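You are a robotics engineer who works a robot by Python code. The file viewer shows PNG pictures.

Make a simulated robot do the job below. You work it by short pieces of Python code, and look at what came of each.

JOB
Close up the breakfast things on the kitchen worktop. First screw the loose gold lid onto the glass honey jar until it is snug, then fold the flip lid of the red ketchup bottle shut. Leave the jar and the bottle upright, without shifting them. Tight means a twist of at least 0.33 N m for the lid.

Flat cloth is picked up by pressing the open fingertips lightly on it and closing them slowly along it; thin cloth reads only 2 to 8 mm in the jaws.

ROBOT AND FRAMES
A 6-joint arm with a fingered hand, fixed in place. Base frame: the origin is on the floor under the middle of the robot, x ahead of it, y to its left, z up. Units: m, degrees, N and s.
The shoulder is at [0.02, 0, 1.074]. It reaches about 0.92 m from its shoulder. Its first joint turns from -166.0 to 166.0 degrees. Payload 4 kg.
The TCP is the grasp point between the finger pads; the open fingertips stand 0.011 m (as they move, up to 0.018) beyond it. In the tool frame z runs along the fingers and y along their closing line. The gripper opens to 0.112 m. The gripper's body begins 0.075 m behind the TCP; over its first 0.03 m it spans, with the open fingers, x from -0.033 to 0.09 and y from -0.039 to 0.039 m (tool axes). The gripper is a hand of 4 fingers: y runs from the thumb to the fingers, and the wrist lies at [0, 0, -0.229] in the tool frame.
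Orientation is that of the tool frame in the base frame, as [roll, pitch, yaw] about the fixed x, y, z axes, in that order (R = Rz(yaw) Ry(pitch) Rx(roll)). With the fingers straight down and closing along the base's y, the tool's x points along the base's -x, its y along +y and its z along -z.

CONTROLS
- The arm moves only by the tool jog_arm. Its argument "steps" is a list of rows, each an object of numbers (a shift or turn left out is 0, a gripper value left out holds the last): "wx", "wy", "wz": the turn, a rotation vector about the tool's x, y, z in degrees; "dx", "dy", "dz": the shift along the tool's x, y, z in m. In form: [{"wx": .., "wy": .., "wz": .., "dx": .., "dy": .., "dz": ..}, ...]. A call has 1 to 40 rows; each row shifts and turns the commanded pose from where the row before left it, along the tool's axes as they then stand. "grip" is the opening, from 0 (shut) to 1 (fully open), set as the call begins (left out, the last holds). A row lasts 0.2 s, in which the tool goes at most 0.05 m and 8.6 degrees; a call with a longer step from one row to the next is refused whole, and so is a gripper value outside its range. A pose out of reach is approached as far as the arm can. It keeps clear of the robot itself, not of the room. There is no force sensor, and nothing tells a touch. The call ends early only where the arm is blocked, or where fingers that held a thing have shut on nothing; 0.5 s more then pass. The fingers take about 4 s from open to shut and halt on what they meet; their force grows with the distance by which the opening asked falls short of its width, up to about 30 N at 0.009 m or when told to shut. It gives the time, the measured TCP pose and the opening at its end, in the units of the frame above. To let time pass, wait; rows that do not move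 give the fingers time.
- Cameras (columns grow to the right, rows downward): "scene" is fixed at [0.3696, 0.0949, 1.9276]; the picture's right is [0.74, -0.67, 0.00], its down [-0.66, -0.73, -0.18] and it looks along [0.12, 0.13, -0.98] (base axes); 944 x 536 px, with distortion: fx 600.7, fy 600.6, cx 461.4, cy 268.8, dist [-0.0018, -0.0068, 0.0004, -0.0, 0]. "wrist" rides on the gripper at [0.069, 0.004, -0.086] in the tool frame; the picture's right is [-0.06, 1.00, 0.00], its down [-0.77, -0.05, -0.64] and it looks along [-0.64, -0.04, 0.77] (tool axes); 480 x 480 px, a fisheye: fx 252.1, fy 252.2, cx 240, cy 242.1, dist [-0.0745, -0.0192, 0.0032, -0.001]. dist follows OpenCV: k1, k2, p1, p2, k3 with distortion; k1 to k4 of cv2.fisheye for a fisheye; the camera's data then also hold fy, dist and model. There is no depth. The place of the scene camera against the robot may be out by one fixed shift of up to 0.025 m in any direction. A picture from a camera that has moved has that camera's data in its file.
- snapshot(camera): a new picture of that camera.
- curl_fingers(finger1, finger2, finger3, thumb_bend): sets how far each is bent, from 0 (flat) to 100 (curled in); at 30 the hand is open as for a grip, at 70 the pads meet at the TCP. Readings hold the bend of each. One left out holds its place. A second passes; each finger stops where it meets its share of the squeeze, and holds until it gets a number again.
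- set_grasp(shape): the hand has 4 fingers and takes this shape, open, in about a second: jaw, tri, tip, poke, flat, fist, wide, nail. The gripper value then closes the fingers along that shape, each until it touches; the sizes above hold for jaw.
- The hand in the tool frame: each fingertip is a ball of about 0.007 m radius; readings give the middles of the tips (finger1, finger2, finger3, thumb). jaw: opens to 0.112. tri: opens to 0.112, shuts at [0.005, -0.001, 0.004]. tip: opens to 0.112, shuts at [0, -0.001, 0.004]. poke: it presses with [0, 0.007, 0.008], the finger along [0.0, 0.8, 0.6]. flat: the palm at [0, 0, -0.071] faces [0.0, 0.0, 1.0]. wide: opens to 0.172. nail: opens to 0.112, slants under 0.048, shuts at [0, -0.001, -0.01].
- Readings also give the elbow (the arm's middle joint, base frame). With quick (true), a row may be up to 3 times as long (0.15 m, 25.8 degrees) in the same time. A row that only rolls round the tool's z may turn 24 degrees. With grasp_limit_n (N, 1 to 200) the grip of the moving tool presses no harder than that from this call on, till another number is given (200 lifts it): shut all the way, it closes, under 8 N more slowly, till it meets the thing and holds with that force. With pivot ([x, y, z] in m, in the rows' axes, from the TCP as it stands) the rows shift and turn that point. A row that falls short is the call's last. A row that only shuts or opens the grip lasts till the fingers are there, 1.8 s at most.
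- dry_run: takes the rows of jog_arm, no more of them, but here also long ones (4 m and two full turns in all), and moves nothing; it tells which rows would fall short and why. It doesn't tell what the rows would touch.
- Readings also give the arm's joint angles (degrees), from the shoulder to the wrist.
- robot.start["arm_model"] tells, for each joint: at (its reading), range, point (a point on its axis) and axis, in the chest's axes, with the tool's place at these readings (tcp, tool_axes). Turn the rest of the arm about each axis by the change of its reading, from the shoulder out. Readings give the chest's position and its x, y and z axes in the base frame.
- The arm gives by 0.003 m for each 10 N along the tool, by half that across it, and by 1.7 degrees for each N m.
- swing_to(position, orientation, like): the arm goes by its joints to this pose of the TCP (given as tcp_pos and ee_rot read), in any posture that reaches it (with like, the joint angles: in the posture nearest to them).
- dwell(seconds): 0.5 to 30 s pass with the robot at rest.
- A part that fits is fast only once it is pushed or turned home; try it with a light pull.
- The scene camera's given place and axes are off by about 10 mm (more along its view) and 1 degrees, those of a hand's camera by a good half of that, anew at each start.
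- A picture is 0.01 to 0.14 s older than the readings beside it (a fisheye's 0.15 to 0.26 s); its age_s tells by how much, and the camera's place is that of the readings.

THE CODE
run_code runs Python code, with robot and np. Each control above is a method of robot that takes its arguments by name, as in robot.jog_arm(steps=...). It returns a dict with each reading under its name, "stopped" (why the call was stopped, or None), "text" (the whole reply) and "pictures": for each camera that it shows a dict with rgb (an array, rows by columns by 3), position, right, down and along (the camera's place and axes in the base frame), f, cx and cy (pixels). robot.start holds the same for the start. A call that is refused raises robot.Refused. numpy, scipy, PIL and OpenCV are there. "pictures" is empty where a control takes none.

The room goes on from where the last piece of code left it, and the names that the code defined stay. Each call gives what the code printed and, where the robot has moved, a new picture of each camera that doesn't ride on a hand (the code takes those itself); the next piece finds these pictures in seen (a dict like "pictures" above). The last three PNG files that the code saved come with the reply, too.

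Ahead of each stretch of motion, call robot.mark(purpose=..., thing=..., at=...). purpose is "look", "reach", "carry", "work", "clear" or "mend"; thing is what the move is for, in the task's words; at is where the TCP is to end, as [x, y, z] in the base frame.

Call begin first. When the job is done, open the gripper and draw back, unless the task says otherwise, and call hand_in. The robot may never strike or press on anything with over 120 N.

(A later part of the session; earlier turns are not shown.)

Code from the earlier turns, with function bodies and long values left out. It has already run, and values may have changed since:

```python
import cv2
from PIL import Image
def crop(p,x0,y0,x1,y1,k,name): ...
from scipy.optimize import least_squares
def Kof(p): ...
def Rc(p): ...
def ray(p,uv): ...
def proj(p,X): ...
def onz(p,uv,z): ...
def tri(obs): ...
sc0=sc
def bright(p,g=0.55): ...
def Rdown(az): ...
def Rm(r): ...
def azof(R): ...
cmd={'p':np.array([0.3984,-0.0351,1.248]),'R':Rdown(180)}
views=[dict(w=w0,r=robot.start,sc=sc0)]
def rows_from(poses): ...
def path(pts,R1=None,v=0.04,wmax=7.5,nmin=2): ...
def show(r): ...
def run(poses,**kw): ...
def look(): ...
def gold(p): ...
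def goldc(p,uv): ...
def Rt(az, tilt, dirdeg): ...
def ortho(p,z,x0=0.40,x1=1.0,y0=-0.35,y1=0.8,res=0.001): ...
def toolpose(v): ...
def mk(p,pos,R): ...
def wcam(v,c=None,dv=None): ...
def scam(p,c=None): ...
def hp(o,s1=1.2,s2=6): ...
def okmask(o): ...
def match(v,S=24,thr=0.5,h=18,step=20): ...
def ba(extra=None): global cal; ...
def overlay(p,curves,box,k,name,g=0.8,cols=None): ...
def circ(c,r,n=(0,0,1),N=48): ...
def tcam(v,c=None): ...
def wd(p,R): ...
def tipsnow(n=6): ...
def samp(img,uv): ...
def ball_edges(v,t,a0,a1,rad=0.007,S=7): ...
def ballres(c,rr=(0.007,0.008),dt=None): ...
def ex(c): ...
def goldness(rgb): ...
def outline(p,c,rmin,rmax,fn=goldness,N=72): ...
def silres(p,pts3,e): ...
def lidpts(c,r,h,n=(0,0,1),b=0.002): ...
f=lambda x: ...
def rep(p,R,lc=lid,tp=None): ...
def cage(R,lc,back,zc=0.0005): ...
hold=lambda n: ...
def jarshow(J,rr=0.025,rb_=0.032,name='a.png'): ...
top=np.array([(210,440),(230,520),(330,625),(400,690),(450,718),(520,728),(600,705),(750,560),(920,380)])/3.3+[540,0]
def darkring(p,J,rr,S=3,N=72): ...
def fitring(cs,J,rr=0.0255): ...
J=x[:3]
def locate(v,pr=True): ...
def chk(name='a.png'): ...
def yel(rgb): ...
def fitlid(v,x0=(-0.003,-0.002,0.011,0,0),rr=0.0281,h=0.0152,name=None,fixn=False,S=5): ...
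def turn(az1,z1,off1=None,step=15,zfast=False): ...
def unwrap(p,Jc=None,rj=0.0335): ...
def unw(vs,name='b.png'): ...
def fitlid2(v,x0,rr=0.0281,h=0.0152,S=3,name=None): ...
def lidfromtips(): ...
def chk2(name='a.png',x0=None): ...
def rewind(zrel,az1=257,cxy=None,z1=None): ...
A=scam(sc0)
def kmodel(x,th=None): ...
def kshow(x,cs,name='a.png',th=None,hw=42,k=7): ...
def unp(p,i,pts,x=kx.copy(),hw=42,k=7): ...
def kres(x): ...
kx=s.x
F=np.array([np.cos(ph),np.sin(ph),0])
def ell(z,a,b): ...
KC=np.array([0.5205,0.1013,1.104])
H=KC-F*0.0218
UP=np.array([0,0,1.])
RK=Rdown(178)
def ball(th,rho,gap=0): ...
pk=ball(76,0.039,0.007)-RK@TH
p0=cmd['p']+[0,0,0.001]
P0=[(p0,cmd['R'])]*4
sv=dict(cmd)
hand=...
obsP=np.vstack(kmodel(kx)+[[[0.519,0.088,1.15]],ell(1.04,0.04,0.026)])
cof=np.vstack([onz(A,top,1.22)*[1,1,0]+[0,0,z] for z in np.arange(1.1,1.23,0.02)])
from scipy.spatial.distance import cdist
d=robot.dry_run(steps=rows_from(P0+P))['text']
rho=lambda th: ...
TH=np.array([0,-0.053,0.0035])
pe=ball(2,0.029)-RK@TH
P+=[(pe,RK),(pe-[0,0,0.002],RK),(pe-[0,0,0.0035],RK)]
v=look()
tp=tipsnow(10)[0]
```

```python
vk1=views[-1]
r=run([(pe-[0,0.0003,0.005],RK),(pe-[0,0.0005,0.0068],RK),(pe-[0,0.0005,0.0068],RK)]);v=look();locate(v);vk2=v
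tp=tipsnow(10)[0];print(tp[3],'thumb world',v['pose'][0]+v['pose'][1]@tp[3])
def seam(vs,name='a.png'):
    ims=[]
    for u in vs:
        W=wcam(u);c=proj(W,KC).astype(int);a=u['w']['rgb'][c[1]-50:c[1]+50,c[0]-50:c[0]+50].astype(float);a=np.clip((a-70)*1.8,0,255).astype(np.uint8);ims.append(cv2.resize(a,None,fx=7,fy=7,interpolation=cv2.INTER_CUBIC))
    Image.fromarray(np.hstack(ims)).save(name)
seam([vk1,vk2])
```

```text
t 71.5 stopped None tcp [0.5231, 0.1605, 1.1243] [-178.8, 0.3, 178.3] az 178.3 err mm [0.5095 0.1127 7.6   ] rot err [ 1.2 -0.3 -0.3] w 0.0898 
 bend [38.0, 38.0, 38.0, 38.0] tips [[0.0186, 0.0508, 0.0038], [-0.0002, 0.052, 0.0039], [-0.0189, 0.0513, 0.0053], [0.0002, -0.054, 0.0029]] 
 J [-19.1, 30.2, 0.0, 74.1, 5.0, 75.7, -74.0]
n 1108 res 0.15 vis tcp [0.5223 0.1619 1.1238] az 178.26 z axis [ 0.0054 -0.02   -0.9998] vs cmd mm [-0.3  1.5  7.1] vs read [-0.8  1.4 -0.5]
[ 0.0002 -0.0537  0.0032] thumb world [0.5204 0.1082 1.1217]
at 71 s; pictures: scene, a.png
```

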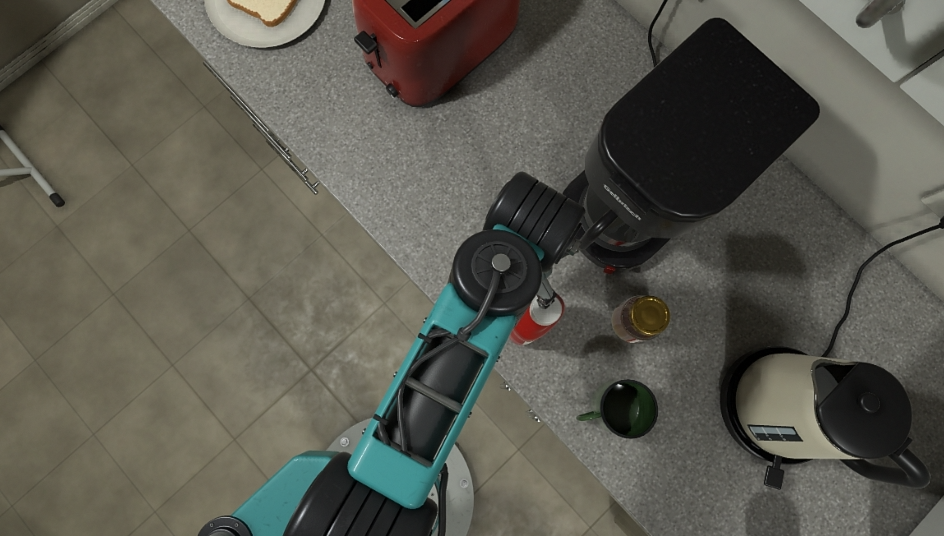

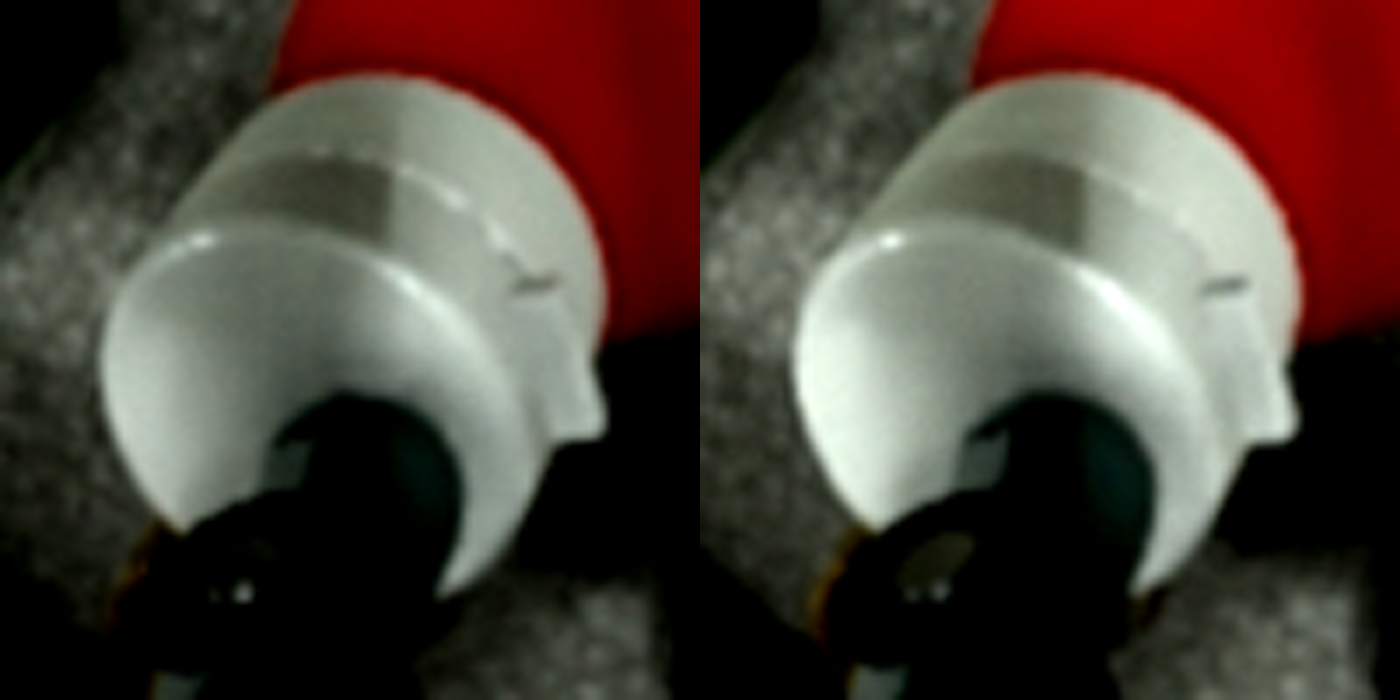

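```python
robot.mark(purpose='clear',thing='flip lid of the red ketchup bottle',at=[0.40,0.19,1.23])
r=run([(pe+[0,0,0.0],RK),(pe+[0,0,0.008],RK),(pe+[-0.008,0,0.022],RK),(pe+[-0.025,0.004,0.036],RK),(pe+[-0.04,0.008,0.046],RK)]);v=look();locate(v);vk3=v
kx2=kx.copy();kx2[6]=0.0102;kshow(kx2,[wcam(v)],th=0,hw=50,k=9,name='b.png');seam([vk2,vk3])
```

```text
t 72.9 stopped None tcp [0.4845, 0.1698, 1.1693] [-180.0, 0.0, 178.1] az 178.1 err mm [ 1.9095  0.9127 -0.2   ] rot err [ 0.  -0.  -0.1] w 0.0889 
 bend [38.0, 38.0, 38.0, 38.0] tips [[0.0186, 0.0508, 0.0038], [-0.0002, 0.052, 0.0039], [-0.0189, 0.0513, 0.0053], [0.0002, -0.0532, 0.0031]] 
 J [-20.1, 23.6, 0.0, 76.6, 0.2, 79.6, -68.2]
n 1315 res 0.16 vis tcp [0.4901 0.1684 1.1656] az 178.20 z axis [ 0.0032  0.0007 -1.    ] vs cmd mm [ 7.5 -0.5 -3.9] vs read [ 5.6 -1.4 -3.7]
at 73 s; pictures: scene, b.png, a.png
```

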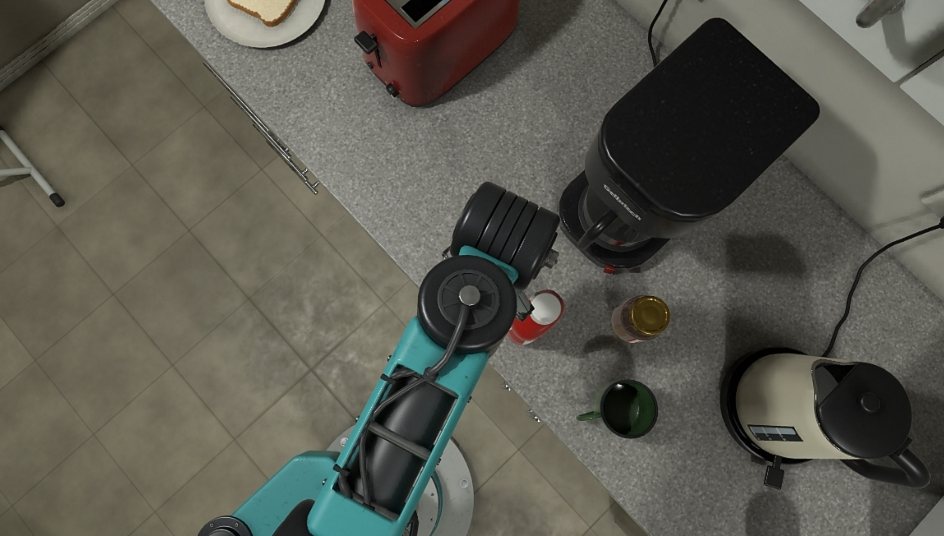

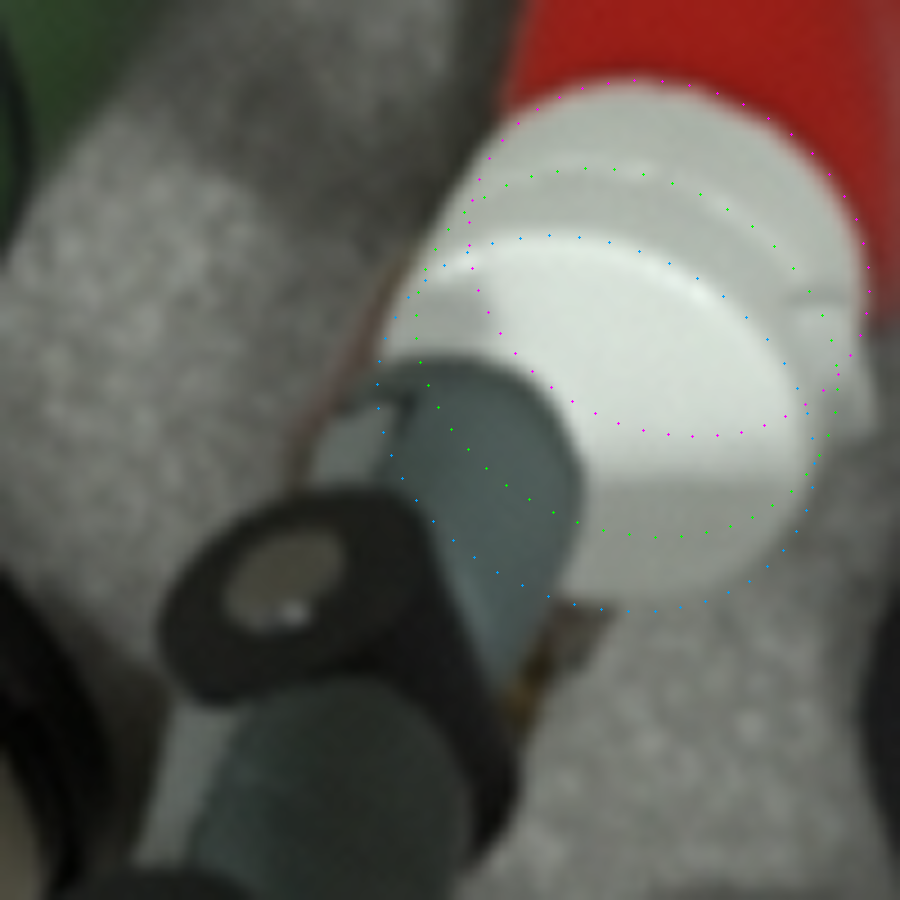

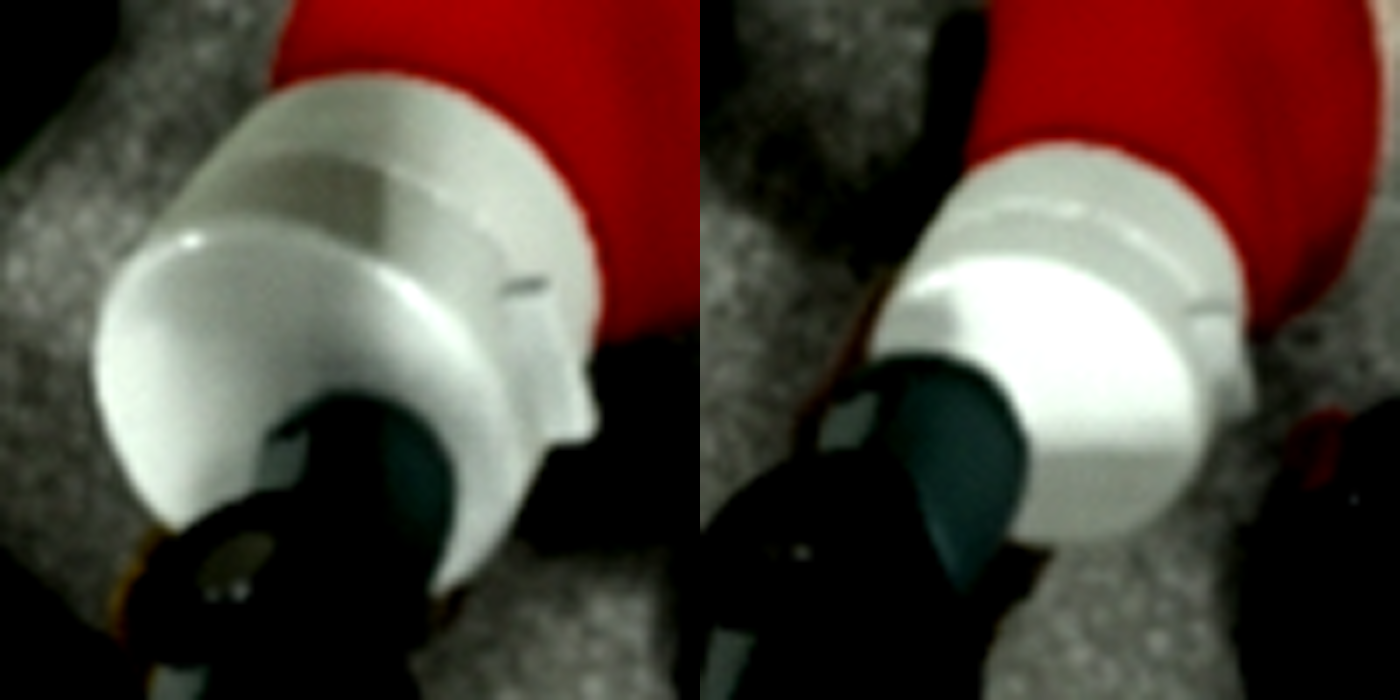

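```python
P=path([[0.39,0.17,1.225]],RK,v=0.025)
r=run(P+[P[-1]],grip=1.0);v=look();locate(v);vf=v
a=np.hstack([cv2.resize(s_['rgb'][270:450,490:690],None,fx=4.5,fy=4.5,interpolation=cv2.INTER_CUBIC) for s_ in(sc0,v['sc'])]);Image.fromarray(a).save('a.png')
W=wcam(v);A=scam(v['sc'])
e=outline(A,proj(A,[J[0],J[1],1.005]),3,26,fn=yel)
s=least_squares(lambda x:silres(A,lidpts([x[0],x[1],0.9955],0.0281,0.0152),e),J[:2],x_scale=0.001,loss='cauchy',f_scale=0.5);print('jar shift mm',(s.x-J[:2])*1e3)
overlay(W,kmodel(kx2,0)+[circ(np.r_[s.x,1.0107],0.027)],(130,150,260,310),6,'b.png',g=1.0);
```

```text
t 74.4 stopped None tcp [0.3894, 0.1681, 1.2267] [-180.0, 0.0, 178.2] az 178.2 err mm [-0.6 -1.9  1.7] rot err [ 0.  -0.  -0.2] w 0.1117 
 bend [30.0, 30.0, 30.0, 29.0] tips [[0.0189, 0.0615, 0.0037], [-0.0003, 0.0623, 0.0042], [-0.0195, 0.0634, 0.0055], [-0.0003, -0.0656, 0.0035]] 
 J [-24.7, 9.5, 0.0, 86.7, 0.2, 83.6, -63.7]
n 1243 res 0.17 vis tcp [0.3905 0.1692 1.2248] az 178.21 z axis [ 0.0045  0.0011 -1.    ] vs cmd mm [ 0.5 -0.8 -0.2] vs read [ 1.1  1.1 -1.9]
jar shift mm [ 2.4741 -0.9358]
at 74 s; pictures: scene, a.png, b.png
```

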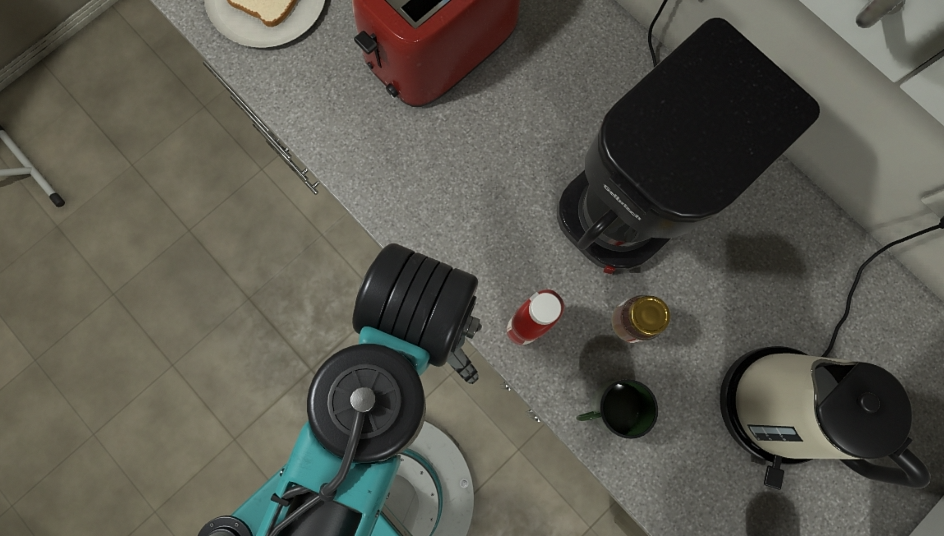

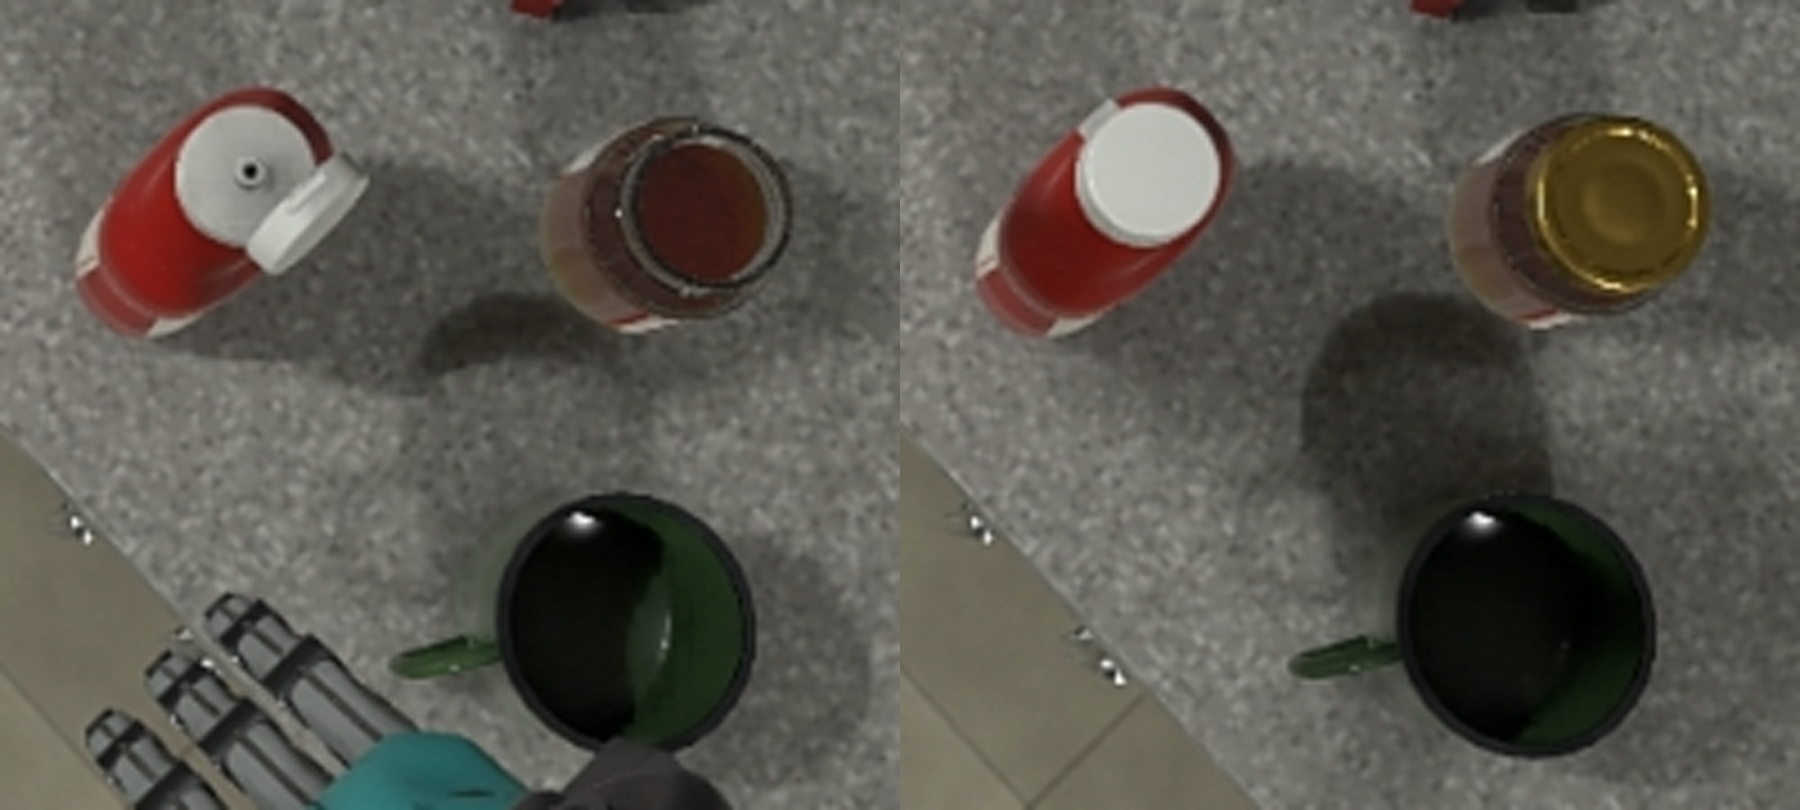

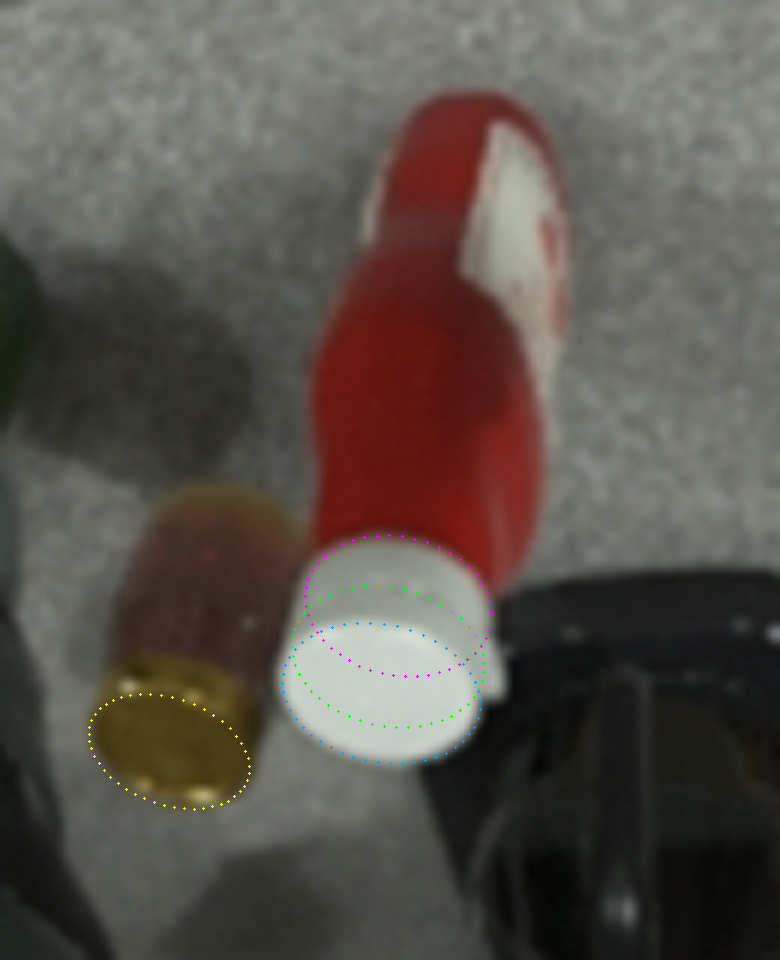

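Request:
hand_in()

```text
Handed in.
```

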